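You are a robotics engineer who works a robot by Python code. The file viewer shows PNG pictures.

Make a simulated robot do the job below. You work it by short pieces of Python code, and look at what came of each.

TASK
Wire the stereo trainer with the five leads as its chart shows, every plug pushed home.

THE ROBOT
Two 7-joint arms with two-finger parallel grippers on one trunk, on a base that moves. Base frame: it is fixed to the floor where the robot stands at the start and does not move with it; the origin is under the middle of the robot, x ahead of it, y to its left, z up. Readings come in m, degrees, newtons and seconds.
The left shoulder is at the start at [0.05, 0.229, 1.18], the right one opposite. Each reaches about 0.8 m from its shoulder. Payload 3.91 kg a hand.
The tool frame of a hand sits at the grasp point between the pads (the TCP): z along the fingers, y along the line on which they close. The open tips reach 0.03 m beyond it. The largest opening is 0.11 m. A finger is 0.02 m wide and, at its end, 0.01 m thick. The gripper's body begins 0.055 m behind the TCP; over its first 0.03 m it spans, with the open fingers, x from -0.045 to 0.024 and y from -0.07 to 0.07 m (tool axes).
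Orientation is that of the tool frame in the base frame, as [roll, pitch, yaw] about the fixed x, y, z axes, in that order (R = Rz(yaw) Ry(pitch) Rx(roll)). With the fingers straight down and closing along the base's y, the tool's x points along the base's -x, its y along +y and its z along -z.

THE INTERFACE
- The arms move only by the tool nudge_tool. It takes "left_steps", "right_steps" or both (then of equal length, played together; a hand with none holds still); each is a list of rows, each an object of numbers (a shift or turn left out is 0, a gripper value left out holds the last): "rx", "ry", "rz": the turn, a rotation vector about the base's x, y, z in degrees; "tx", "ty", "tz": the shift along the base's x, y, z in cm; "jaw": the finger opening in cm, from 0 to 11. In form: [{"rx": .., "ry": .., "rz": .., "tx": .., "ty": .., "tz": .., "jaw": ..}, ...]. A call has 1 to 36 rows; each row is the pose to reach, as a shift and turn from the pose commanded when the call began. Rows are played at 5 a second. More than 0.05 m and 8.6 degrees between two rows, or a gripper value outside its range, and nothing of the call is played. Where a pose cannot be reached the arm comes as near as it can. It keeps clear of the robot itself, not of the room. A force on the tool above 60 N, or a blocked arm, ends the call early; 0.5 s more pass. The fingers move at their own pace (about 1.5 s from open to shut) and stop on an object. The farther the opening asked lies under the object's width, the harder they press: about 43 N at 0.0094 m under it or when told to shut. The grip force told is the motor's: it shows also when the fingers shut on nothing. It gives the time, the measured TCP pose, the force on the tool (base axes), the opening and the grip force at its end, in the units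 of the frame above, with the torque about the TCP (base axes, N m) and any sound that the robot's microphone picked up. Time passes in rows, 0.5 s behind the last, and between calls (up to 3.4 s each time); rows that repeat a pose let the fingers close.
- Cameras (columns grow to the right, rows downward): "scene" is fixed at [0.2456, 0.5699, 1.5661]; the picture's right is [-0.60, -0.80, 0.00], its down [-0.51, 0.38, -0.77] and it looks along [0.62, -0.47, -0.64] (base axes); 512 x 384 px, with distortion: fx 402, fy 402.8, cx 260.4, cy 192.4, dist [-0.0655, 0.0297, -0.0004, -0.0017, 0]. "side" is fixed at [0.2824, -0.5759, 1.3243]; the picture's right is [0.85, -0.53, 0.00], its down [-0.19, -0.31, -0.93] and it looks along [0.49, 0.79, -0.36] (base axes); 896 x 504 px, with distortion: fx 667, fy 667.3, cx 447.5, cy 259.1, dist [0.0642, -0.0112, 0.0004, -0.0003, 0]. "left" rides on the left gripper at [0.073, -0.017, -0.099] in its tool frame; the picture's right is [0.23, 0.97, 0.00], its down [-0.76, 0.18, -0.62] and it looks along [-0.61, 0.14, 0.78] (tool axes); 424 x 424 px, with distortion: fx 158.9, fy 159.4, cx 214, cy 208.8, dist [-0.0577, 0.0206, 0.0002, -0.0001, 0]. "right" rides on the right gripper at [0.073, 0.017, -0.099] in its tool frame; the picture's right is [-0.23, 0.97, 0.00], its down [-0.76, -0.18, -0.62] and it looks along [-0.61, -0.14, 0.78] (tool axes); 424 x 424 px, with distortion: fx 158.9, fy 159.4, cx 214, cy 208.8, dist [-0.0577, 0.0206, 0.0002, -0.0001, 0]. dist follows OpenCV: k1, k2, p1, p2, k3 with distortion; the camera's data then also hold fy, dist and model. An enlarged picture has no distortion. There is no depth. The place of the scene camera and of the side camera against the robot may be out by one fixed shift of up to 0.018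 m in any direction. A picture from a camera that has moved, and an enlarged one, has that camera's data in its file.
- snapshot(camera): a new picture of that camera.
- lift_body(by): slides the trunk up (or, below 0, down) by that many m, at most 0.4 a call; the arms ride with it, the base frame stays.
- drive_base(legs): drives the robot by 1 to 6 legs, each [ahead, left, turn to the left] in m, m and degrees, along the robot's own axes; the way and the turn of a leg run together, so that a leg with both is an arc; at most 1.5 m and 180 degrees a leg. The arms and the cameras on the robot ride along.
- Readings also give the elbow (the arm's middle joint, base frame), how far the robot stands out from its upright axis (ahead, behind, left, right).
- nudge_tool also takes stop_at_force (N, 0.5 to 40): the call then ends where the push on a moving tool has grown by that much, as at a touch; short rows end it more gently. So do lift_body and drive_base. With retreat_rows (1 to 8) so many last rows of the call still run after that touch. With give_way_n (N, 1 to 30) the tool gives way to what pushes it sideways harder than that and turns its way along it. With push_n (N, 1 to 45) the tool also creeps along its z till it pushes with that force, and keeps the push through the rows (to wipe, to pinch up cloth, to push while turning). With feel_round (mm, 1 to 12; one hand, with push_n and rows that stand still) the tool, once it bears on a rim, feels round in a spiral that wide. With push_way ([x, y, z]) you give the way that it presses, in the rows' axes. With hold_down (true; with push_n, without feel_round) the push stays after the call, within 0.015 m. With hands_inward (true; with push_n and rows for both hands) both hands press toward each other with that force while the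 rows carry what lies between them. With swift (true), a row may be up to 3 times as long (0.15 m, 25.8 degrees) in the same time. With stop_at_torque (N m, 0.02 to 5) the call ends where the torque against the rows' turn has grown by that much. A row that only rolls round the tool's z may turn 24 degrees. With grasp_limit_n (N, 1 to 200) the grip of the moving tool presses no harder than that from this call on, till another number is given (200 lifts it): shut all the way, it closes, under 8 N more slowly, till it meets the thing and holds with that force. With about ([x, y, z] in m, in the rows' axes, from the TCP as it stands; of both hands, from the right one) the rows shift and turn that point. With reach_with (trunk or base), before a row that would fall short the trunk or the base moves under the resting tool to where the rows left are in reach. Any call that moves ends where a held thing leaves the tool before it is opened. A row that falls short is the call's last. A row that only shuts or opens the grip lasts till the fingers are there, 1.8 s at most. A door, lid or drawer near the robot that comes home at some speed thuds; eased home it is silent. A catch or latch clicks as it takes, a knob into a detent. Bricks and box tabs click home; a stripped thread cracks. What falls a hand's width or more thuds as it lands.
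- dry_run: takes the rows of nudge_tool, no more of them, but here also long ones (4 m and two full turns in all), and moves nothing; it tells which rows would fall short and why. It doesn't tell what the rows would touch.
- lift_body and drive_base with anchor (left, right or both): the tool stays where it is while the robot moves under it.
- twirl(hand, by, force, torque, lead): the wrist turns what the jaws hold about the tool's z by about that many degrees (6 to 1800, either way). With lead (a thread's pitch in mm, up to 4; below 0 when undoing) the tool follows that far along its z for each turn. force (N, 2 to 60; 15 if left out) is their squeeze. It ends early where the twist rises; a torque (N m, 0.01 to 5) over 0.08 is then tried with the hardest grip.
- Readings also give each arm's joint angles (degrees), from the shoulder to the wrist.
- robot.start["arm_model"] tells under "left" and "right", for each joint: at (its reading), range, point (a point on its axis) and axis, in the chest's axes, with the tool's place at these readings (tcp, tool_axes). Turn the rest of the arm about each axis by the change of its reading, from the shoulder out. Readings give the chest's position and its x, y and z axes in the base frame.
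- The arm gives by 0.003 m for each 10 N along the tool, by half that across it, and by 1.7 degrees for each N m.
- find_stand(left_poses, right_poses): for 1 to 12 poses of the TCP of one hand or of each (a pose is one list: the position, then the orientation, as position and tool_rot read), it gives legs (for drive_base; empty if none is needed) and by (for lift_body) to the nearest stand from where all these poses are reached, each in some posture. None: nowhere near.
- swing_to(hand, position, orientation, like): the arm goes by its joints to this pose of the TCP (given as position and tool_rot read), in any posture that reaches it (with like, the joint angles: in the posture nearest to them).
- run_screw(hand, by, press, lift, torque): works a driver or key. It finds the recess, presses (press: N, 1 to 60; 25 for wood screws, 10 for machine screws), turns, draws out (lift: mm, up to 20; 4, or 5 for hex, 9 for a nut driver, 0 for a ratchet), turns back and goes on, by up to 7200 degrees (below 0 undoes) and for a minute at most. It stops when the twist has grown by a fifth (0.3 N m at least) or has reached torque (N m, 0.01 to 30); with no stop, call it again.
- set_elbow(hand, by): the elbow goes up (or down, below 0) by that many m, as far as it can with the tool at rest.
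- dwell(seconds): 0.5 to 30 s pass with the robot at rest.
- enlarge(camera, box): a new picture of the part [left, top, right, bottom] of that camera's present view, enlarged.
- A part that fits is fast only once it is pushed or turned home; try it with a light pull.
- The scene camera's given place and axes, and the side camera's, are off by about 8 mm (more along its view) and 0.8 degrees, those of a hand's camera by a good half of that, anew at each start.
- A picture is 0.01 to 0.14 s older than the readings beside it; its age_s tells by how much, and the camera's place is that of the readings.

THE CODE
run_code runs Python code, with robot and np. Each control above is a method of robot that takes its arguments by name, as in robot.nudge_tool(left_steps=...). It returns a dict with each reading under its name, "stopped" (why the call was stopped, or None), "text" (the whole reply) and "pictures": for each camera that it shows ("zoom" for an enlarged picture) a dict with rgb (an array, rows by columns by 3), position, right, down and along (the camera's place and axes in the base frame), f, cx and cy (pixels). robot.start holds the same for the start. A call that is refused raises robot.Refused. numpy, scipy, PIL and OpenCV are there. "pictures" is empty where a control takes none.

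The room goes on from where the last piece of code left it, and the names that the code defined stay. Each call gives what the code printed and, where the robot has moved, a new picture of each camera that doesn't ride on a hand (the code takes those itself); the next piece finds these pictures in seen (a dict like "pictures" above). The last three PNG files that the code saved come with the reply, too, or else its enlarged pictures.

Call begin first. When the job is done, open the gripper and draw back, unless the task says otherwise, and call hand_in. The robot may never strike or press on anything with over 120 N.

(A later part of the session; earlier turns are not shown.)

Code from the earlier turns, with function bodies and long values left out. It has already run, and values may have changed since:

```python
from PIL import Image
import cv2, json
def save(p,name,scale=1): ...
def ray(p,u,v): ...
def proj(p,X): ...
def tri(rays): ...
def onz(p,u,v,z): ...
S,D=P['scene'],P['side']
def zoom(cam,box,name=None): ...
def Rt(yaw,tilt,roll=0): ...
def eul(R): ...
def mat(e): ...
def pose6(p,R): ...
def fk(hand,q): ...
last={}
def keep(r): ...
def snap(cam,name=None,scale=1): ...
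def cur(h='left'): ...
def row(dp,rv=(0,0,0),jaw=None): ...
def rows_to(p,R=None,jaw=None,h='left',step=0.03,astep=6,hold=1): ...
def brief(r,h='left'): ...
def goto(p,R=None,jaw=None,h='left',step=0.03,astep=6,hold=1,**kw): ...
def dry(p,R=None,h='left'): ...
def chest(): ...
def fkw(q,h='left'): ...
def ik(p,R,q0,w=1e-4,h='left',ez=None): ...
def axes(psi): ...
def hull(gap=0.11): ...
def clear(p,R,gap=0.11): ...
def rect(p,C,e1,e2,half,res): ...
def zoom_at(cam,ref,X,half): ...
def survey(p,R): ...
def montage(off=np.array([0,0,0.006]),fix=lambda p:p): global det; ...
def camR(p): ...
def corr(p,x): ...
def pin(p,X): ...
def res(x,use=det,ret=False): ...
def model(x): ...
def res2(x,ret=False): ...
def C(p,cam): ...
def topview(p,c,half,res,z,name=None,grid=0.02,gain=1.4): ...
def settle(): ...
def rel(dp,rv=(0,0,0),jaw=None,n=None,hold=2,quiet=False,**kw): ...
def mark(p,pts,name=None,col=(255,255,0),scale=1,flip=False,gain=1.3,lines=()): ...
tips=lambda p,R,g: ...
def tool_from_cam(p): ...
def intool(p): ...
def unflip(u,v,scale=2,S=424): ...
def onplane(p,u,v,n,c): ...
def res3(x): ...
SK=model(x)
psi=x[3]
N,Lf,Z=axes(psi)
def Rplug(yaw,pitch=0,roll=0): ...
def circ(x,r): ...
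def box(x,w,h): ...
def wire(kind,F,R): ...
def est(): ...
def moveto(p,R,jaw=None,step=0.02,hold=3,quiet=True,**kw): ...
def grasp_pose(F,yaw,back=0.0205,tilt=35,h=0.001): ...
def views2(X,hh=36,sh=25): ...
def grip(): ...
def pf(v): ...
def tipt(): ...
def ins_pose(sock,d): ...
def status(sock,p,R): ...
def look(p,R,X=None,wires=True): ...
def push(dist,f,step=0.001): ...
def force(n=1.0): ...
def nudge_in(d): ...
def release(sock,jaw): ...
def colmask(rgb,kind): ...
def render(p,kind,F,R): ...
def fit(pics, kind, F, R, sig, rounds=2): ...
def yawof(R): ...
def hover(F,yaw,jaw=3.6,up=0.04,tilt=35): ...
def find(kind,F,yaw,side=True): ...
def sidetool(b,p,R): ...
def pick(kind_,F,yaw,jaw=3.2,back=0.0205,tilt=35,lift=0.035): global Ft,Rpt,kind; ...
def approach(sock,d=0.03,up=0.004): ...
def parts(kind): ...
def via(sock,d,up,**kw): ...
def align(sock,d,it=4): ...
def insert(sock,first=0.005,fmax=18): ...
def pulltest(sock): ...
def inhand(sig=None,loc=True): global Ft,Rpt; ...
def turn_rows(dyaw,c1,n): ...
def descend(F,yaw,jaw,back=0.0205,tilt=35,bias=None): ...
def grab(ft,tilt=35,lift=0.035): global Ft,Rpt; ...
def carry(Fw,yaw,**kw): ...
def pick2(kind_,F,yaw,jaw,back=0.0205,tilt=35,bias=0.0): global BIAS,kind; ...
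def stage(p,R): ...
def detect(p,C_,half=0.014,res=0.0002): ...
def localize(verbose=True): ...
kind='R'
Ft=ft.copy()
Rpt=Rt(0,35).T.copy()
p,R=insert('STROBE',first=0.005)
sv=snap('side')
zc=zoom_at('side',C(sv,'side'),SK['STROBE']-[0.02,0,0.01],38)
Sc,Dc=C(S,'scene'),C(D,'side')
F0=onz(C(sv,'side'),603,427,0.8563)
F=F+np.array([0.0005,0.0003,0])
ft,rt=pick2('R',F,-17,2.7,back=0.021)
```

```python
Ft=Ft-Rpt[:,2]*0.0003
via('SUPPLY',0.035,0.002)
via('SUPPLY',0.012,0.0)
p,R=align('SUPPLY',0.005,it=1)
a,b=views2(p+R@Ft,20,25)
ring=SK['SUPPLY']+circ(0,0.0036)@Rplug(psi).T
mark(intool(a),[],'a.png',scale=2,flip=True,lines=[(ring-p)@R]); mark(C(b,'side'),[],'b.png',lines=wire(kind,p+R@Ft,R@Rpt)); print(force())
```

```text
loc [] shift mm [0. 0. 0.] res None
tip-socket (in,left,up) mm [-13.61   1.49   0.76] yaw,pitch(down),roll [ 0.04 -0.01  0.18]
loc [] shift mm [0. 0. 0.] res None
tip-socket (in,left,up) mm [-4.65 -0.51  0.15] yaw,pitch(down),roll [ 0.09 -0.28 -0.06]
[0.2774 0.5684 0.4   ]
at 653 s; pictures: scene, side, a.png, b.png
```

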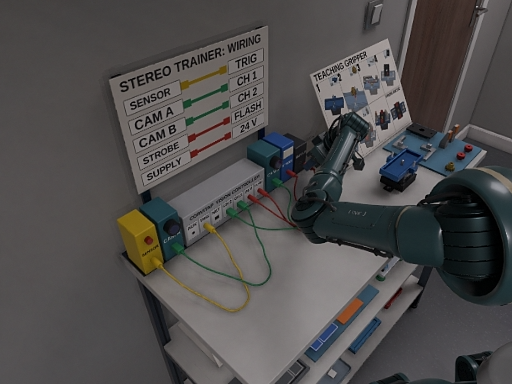

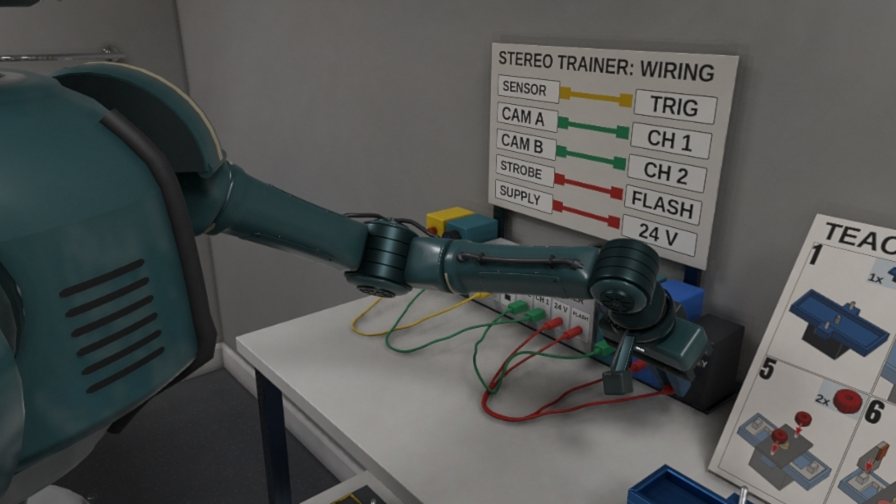

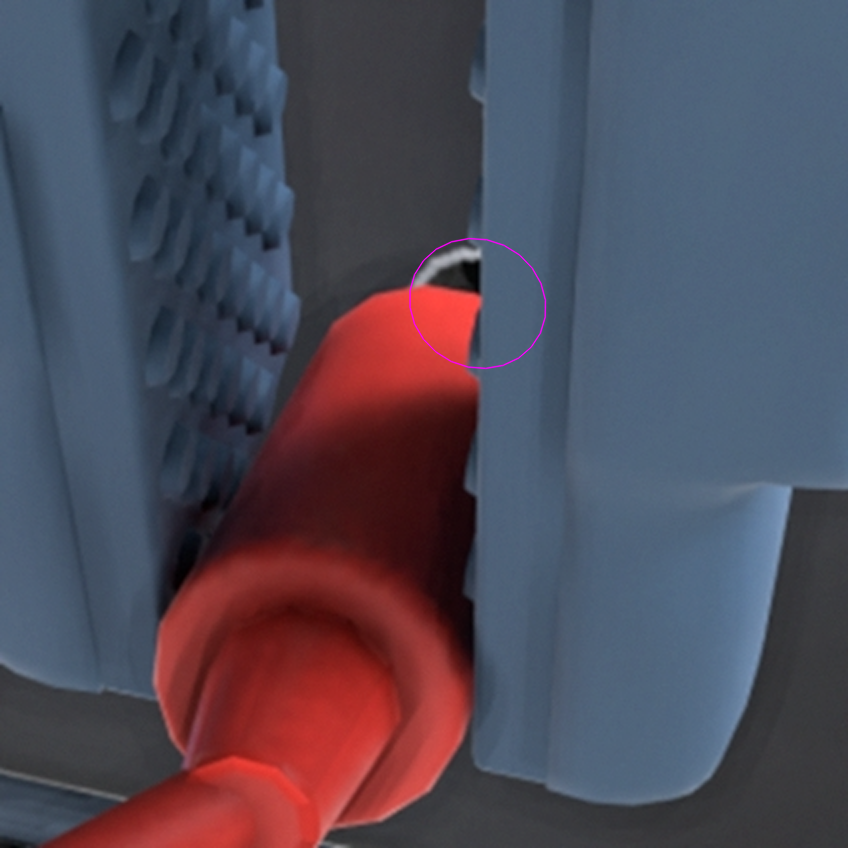

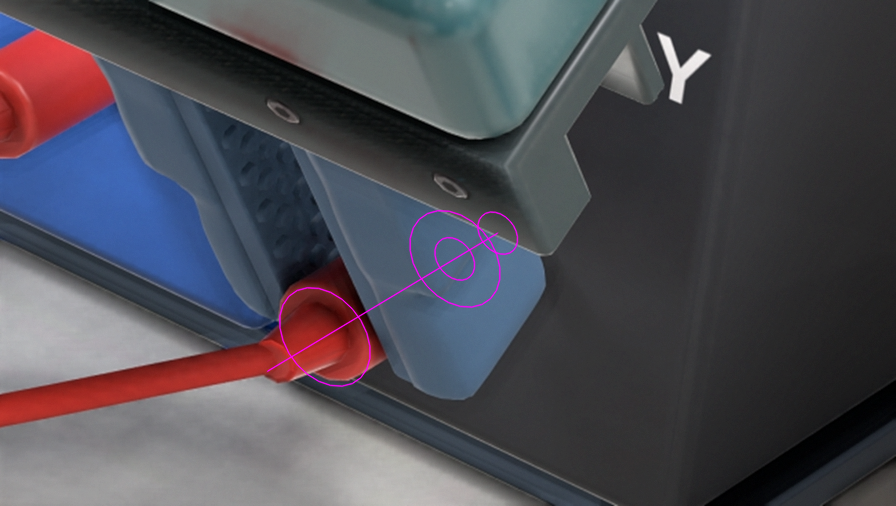

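```python
n=10; lat=Lf*0.0004-Z*0.0008
r=keep(robot.nudge_tool(left_steps=[row(N*0.0097*(i+1)/n+lat*min(1,(i+1)/2)) for i in range(n)],stop_at_force=7))
print('entry',r['stopped'],[l for l in r['text'].split('\n') if 'heard' in l],force())
p,R=localize(False); status('SUPPLY',p,R); te=pf(p+R@tipt()-SK['SUPPLY'])/1000
if te[0]>0.002:
    push(0.0095-te[0]+0.004,18)
    p,R=localize(False); status('SUPPLY',p,R)
a,b=look(p,R)
```

```text
entry None [] [-5.5314  1.6442 -0.1   ]
tip-socket (in,left,up) mm [ 2.55  0.61 -1.24] yaw,pitch(down),roll [0.29 0.18 0.1 ]
push 0.01095 18 | None | F [-14.7302   2.2633   0.4   ] [-15.3185   3.1486   0.8   ] T [0.09, 0.36, 0.12] ['heard: snap'] []
tip-socket (in,left,up) mm [ 9.33  1.23 -1.09] yaw,pitch(down),roll [0.12 0.72 0.17]
at 660 s; pictures: scene, side, a.png, b.png
```

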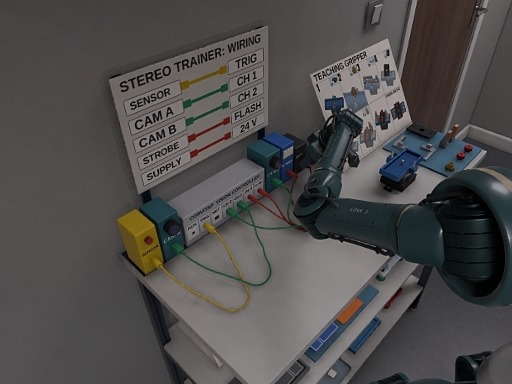

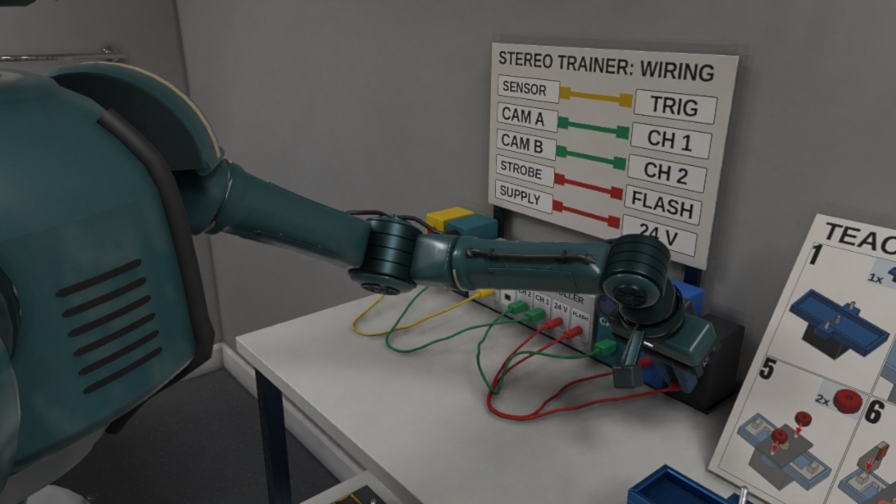

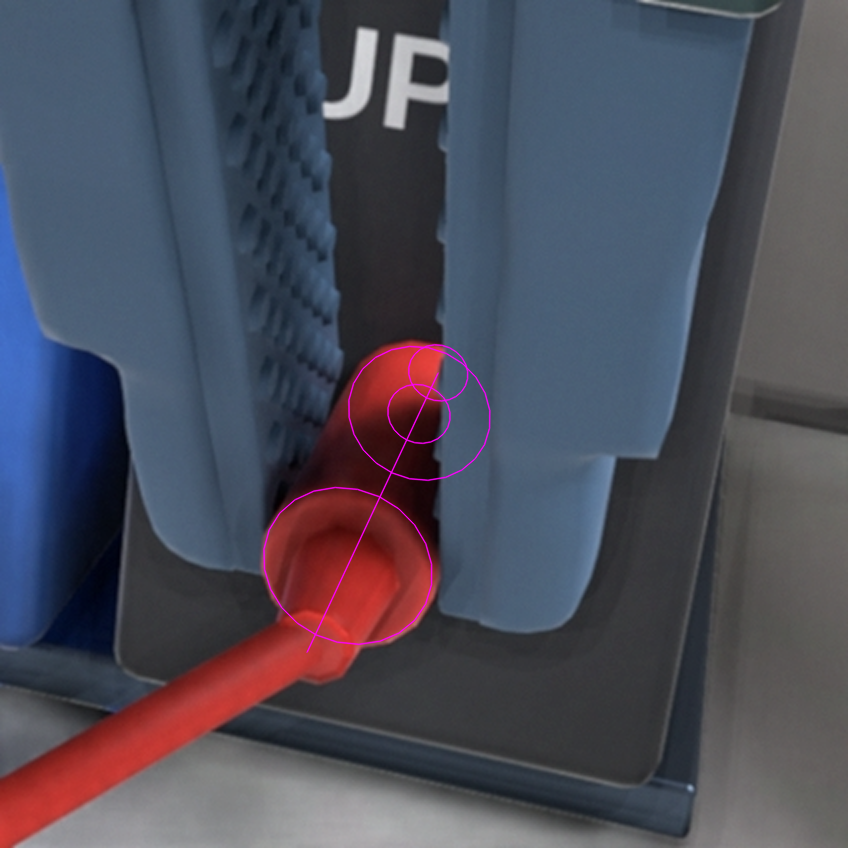

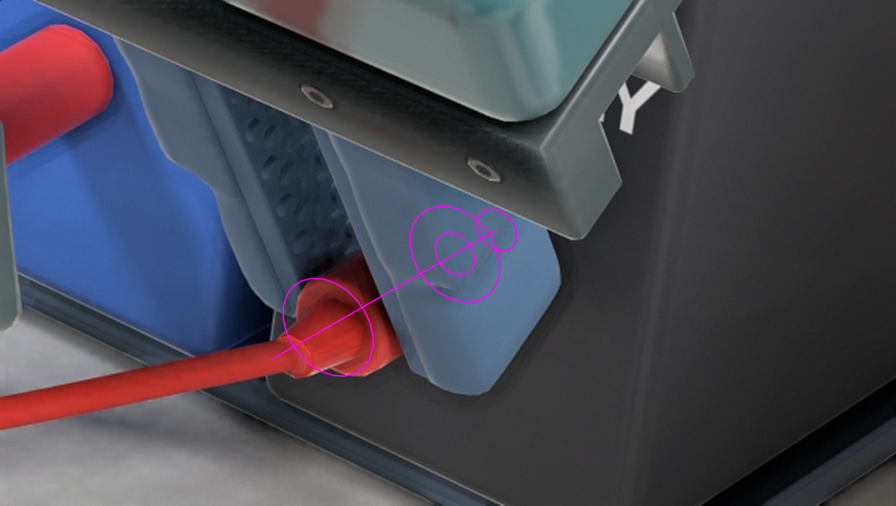

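```python
f=pulltest('SUPPLY')
release('SUPPLY',2.2)
moveto([0.76,0.0,1.03],Rt(8,25),jaw=11)
hv=snap('left'); z_=zoom_at('left',C(hv,'left'),np.array([0.80,0.03,0.865]),135)
mark(z_,[],'a.png',scale=2,flip=True)
moveto([0.70,0.12,1.10],Rt(8,10),jaw=11)
zoom('side',[400,235,600,347],'b.png'); zoom('side',[455,290,715,436],'c.png');
```

```text
moved -4.0 F [-7.5  3.5  0.9] []
moved -3.0 F [-2.7  1.7  0.2] []
moved -1.6 F [ 1.7  1.5 -0.4] []
tip-socket (in,left,up) mm [ 9.03 -0.26 -0.65] yaw,pitch(down),roll [ 0.26 -0.39 -0.01]
moved 1.5 F [-1.6  1.4  0. ] []
t 671.8 p [0.9079, -0.1166, 0.9126] rot [180.0, 35.2, -172.2] F [-0.4, -0.7, 0.0] T [-0.01, -0.01, 0.0] gap 0.0222 gf 0.1 stopped None
   >> left joints allow a turn about the tool's z of: [260.0, -150.0]
t 674.8 p [0.8631, -0.1217, 0.973] rot [180.0, 35.2, -172.2] F [-0.5, 0.1, -0.4] T [0.02, -0.01, -0.06] gap 0.0222 gf 0.0 stopped None
   >> left joints allow a turn about the tool's z of: [270.0, -150.0]
at 681 s; pictures: scene, side, a.png, b.png, c.png
```

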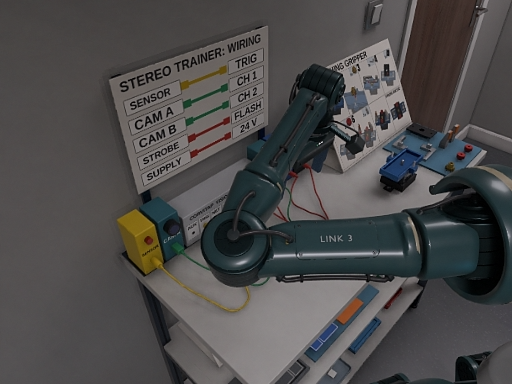

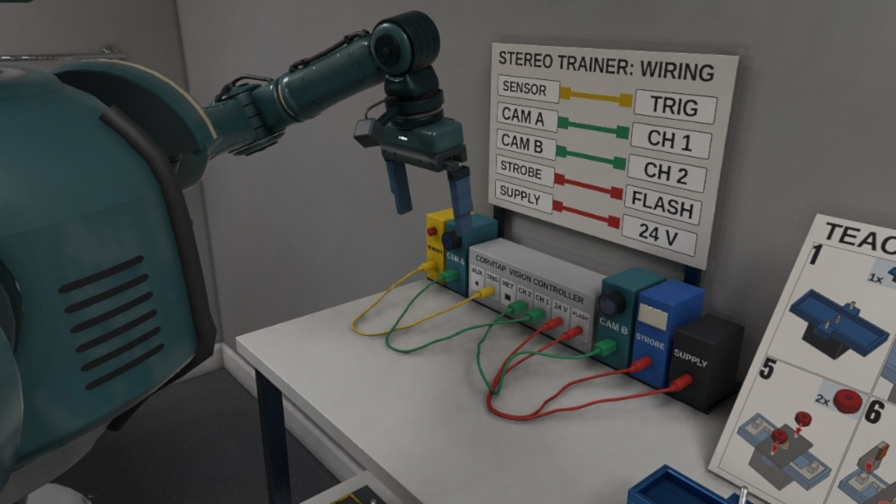

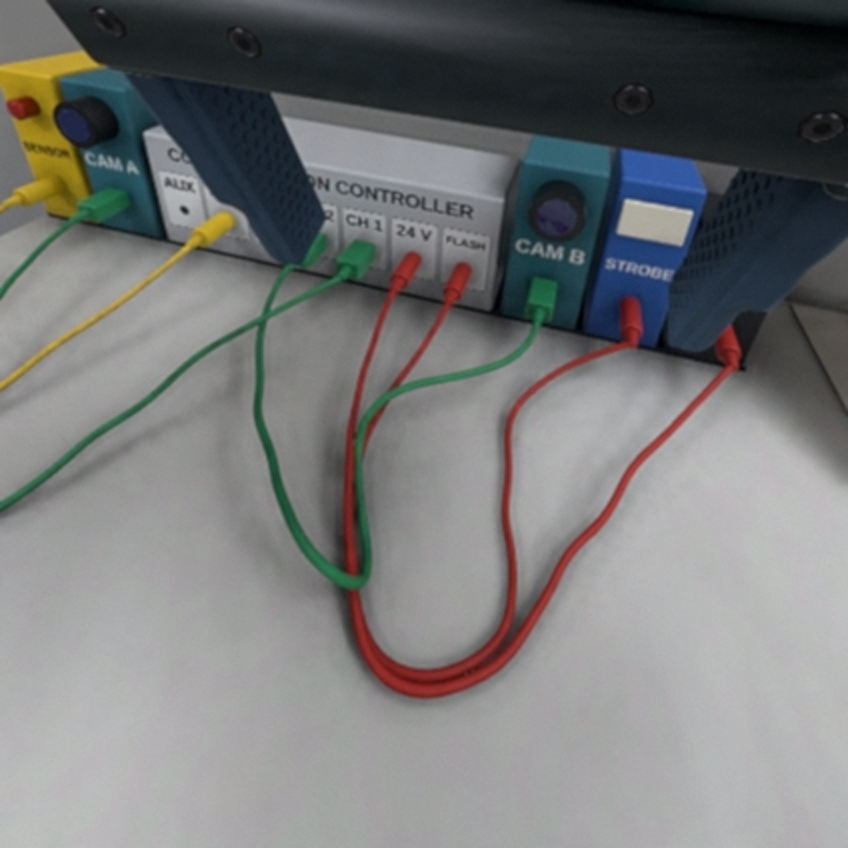

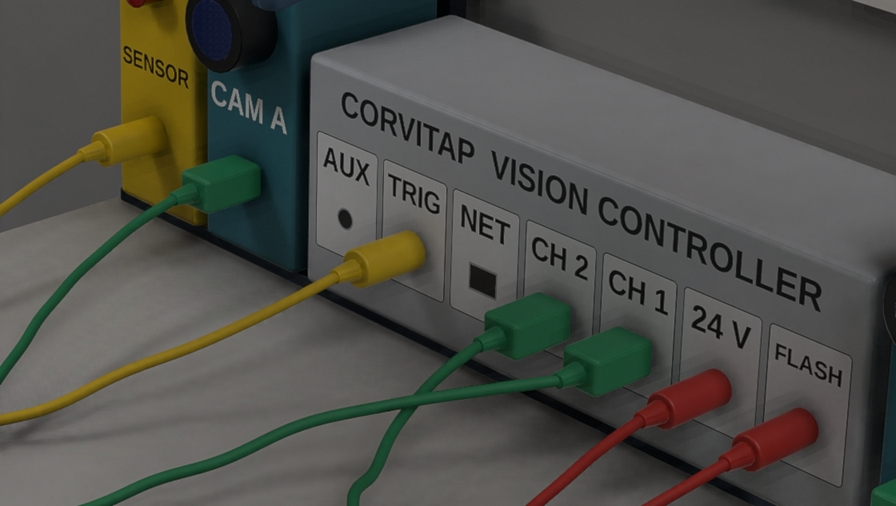

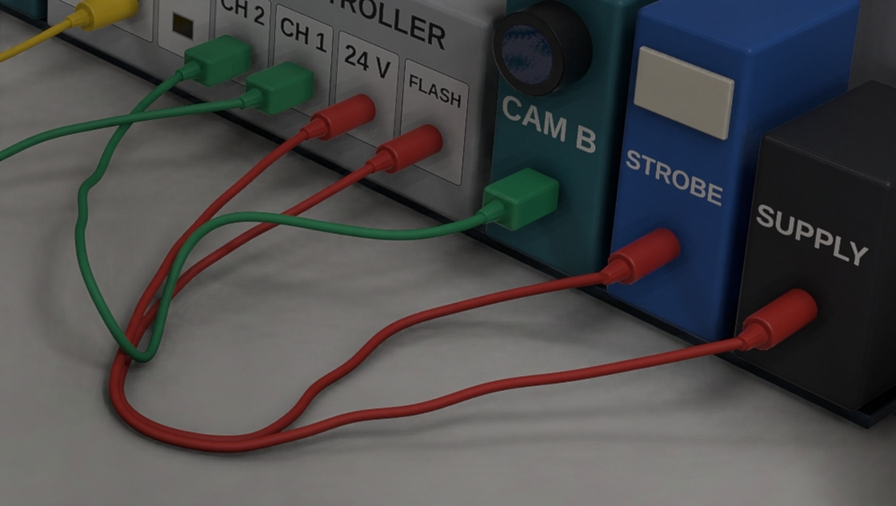

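```python
keep(robot.dwell(seconds=5))
sv=snap('side'); tiles=[]
for n,k in [('SENSOR','Y'),('TRIG','Y'),('CAMA','G'),('CH1','G'),('CAMB','G'),('CH2','G'),('STROBE','R'),('FLASH','R'),('SUPPLY','R'),('24V','R')]:
    z=C(zoom_at('side',C(sv,'side'),SK[n]-N*0.015,24),'side')
    im=mark(z,[],lines=wire(k,SK[n],Rplug(psi))[:2],gain=1.5)
    tiles.append(cv2.resize(im[40:466,198:698],(300,256),interpolation=cv2.INTER_AREA))
Image.fromarray(np.vstack([np.hstack(tiles[0::2]),np.hstack(tiles[1::2])])).save('a.png')
zoom('side',[400,30,830,272],'b.png');
```

```text
at 686 s; pictures: scene, side, a.png, b.png
```

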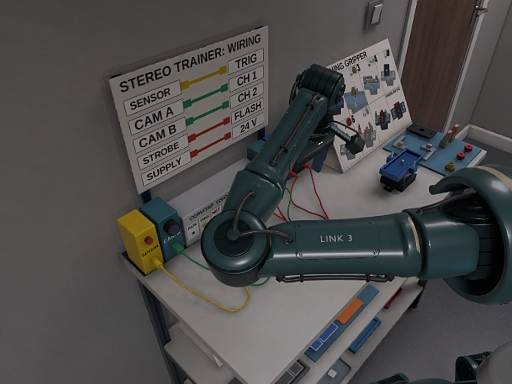

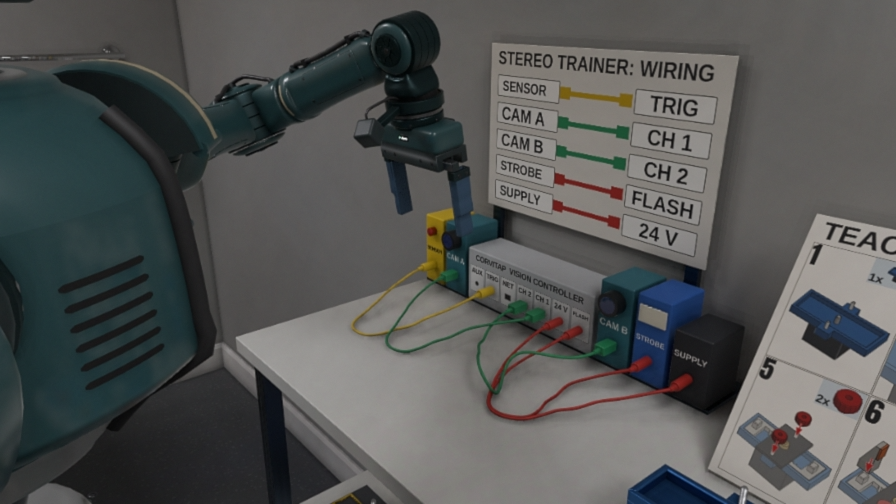

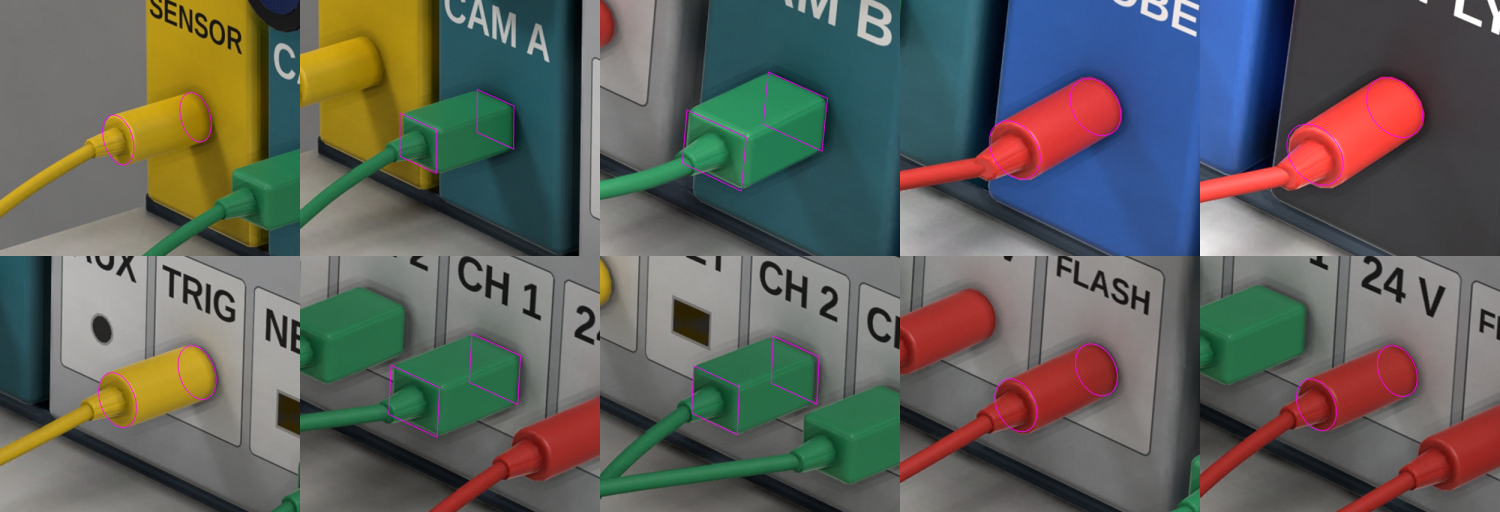

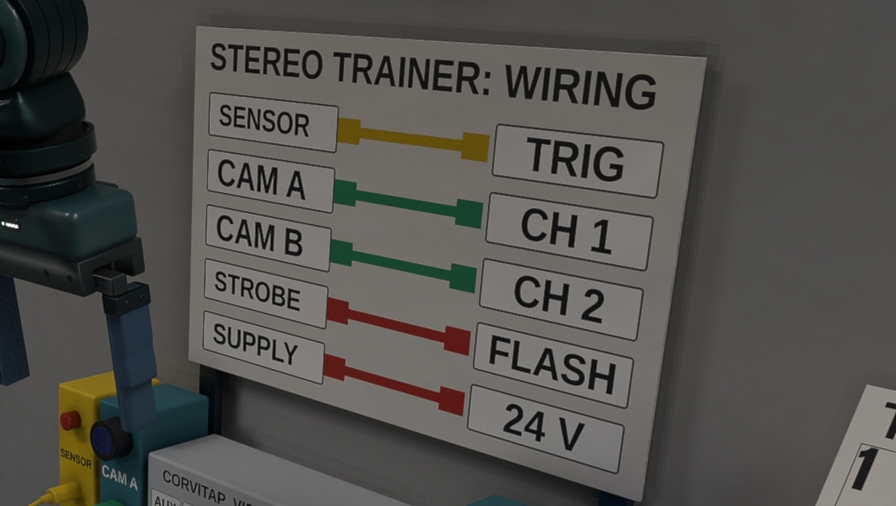

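Request:
hand_in()

```text
Handed in.
```

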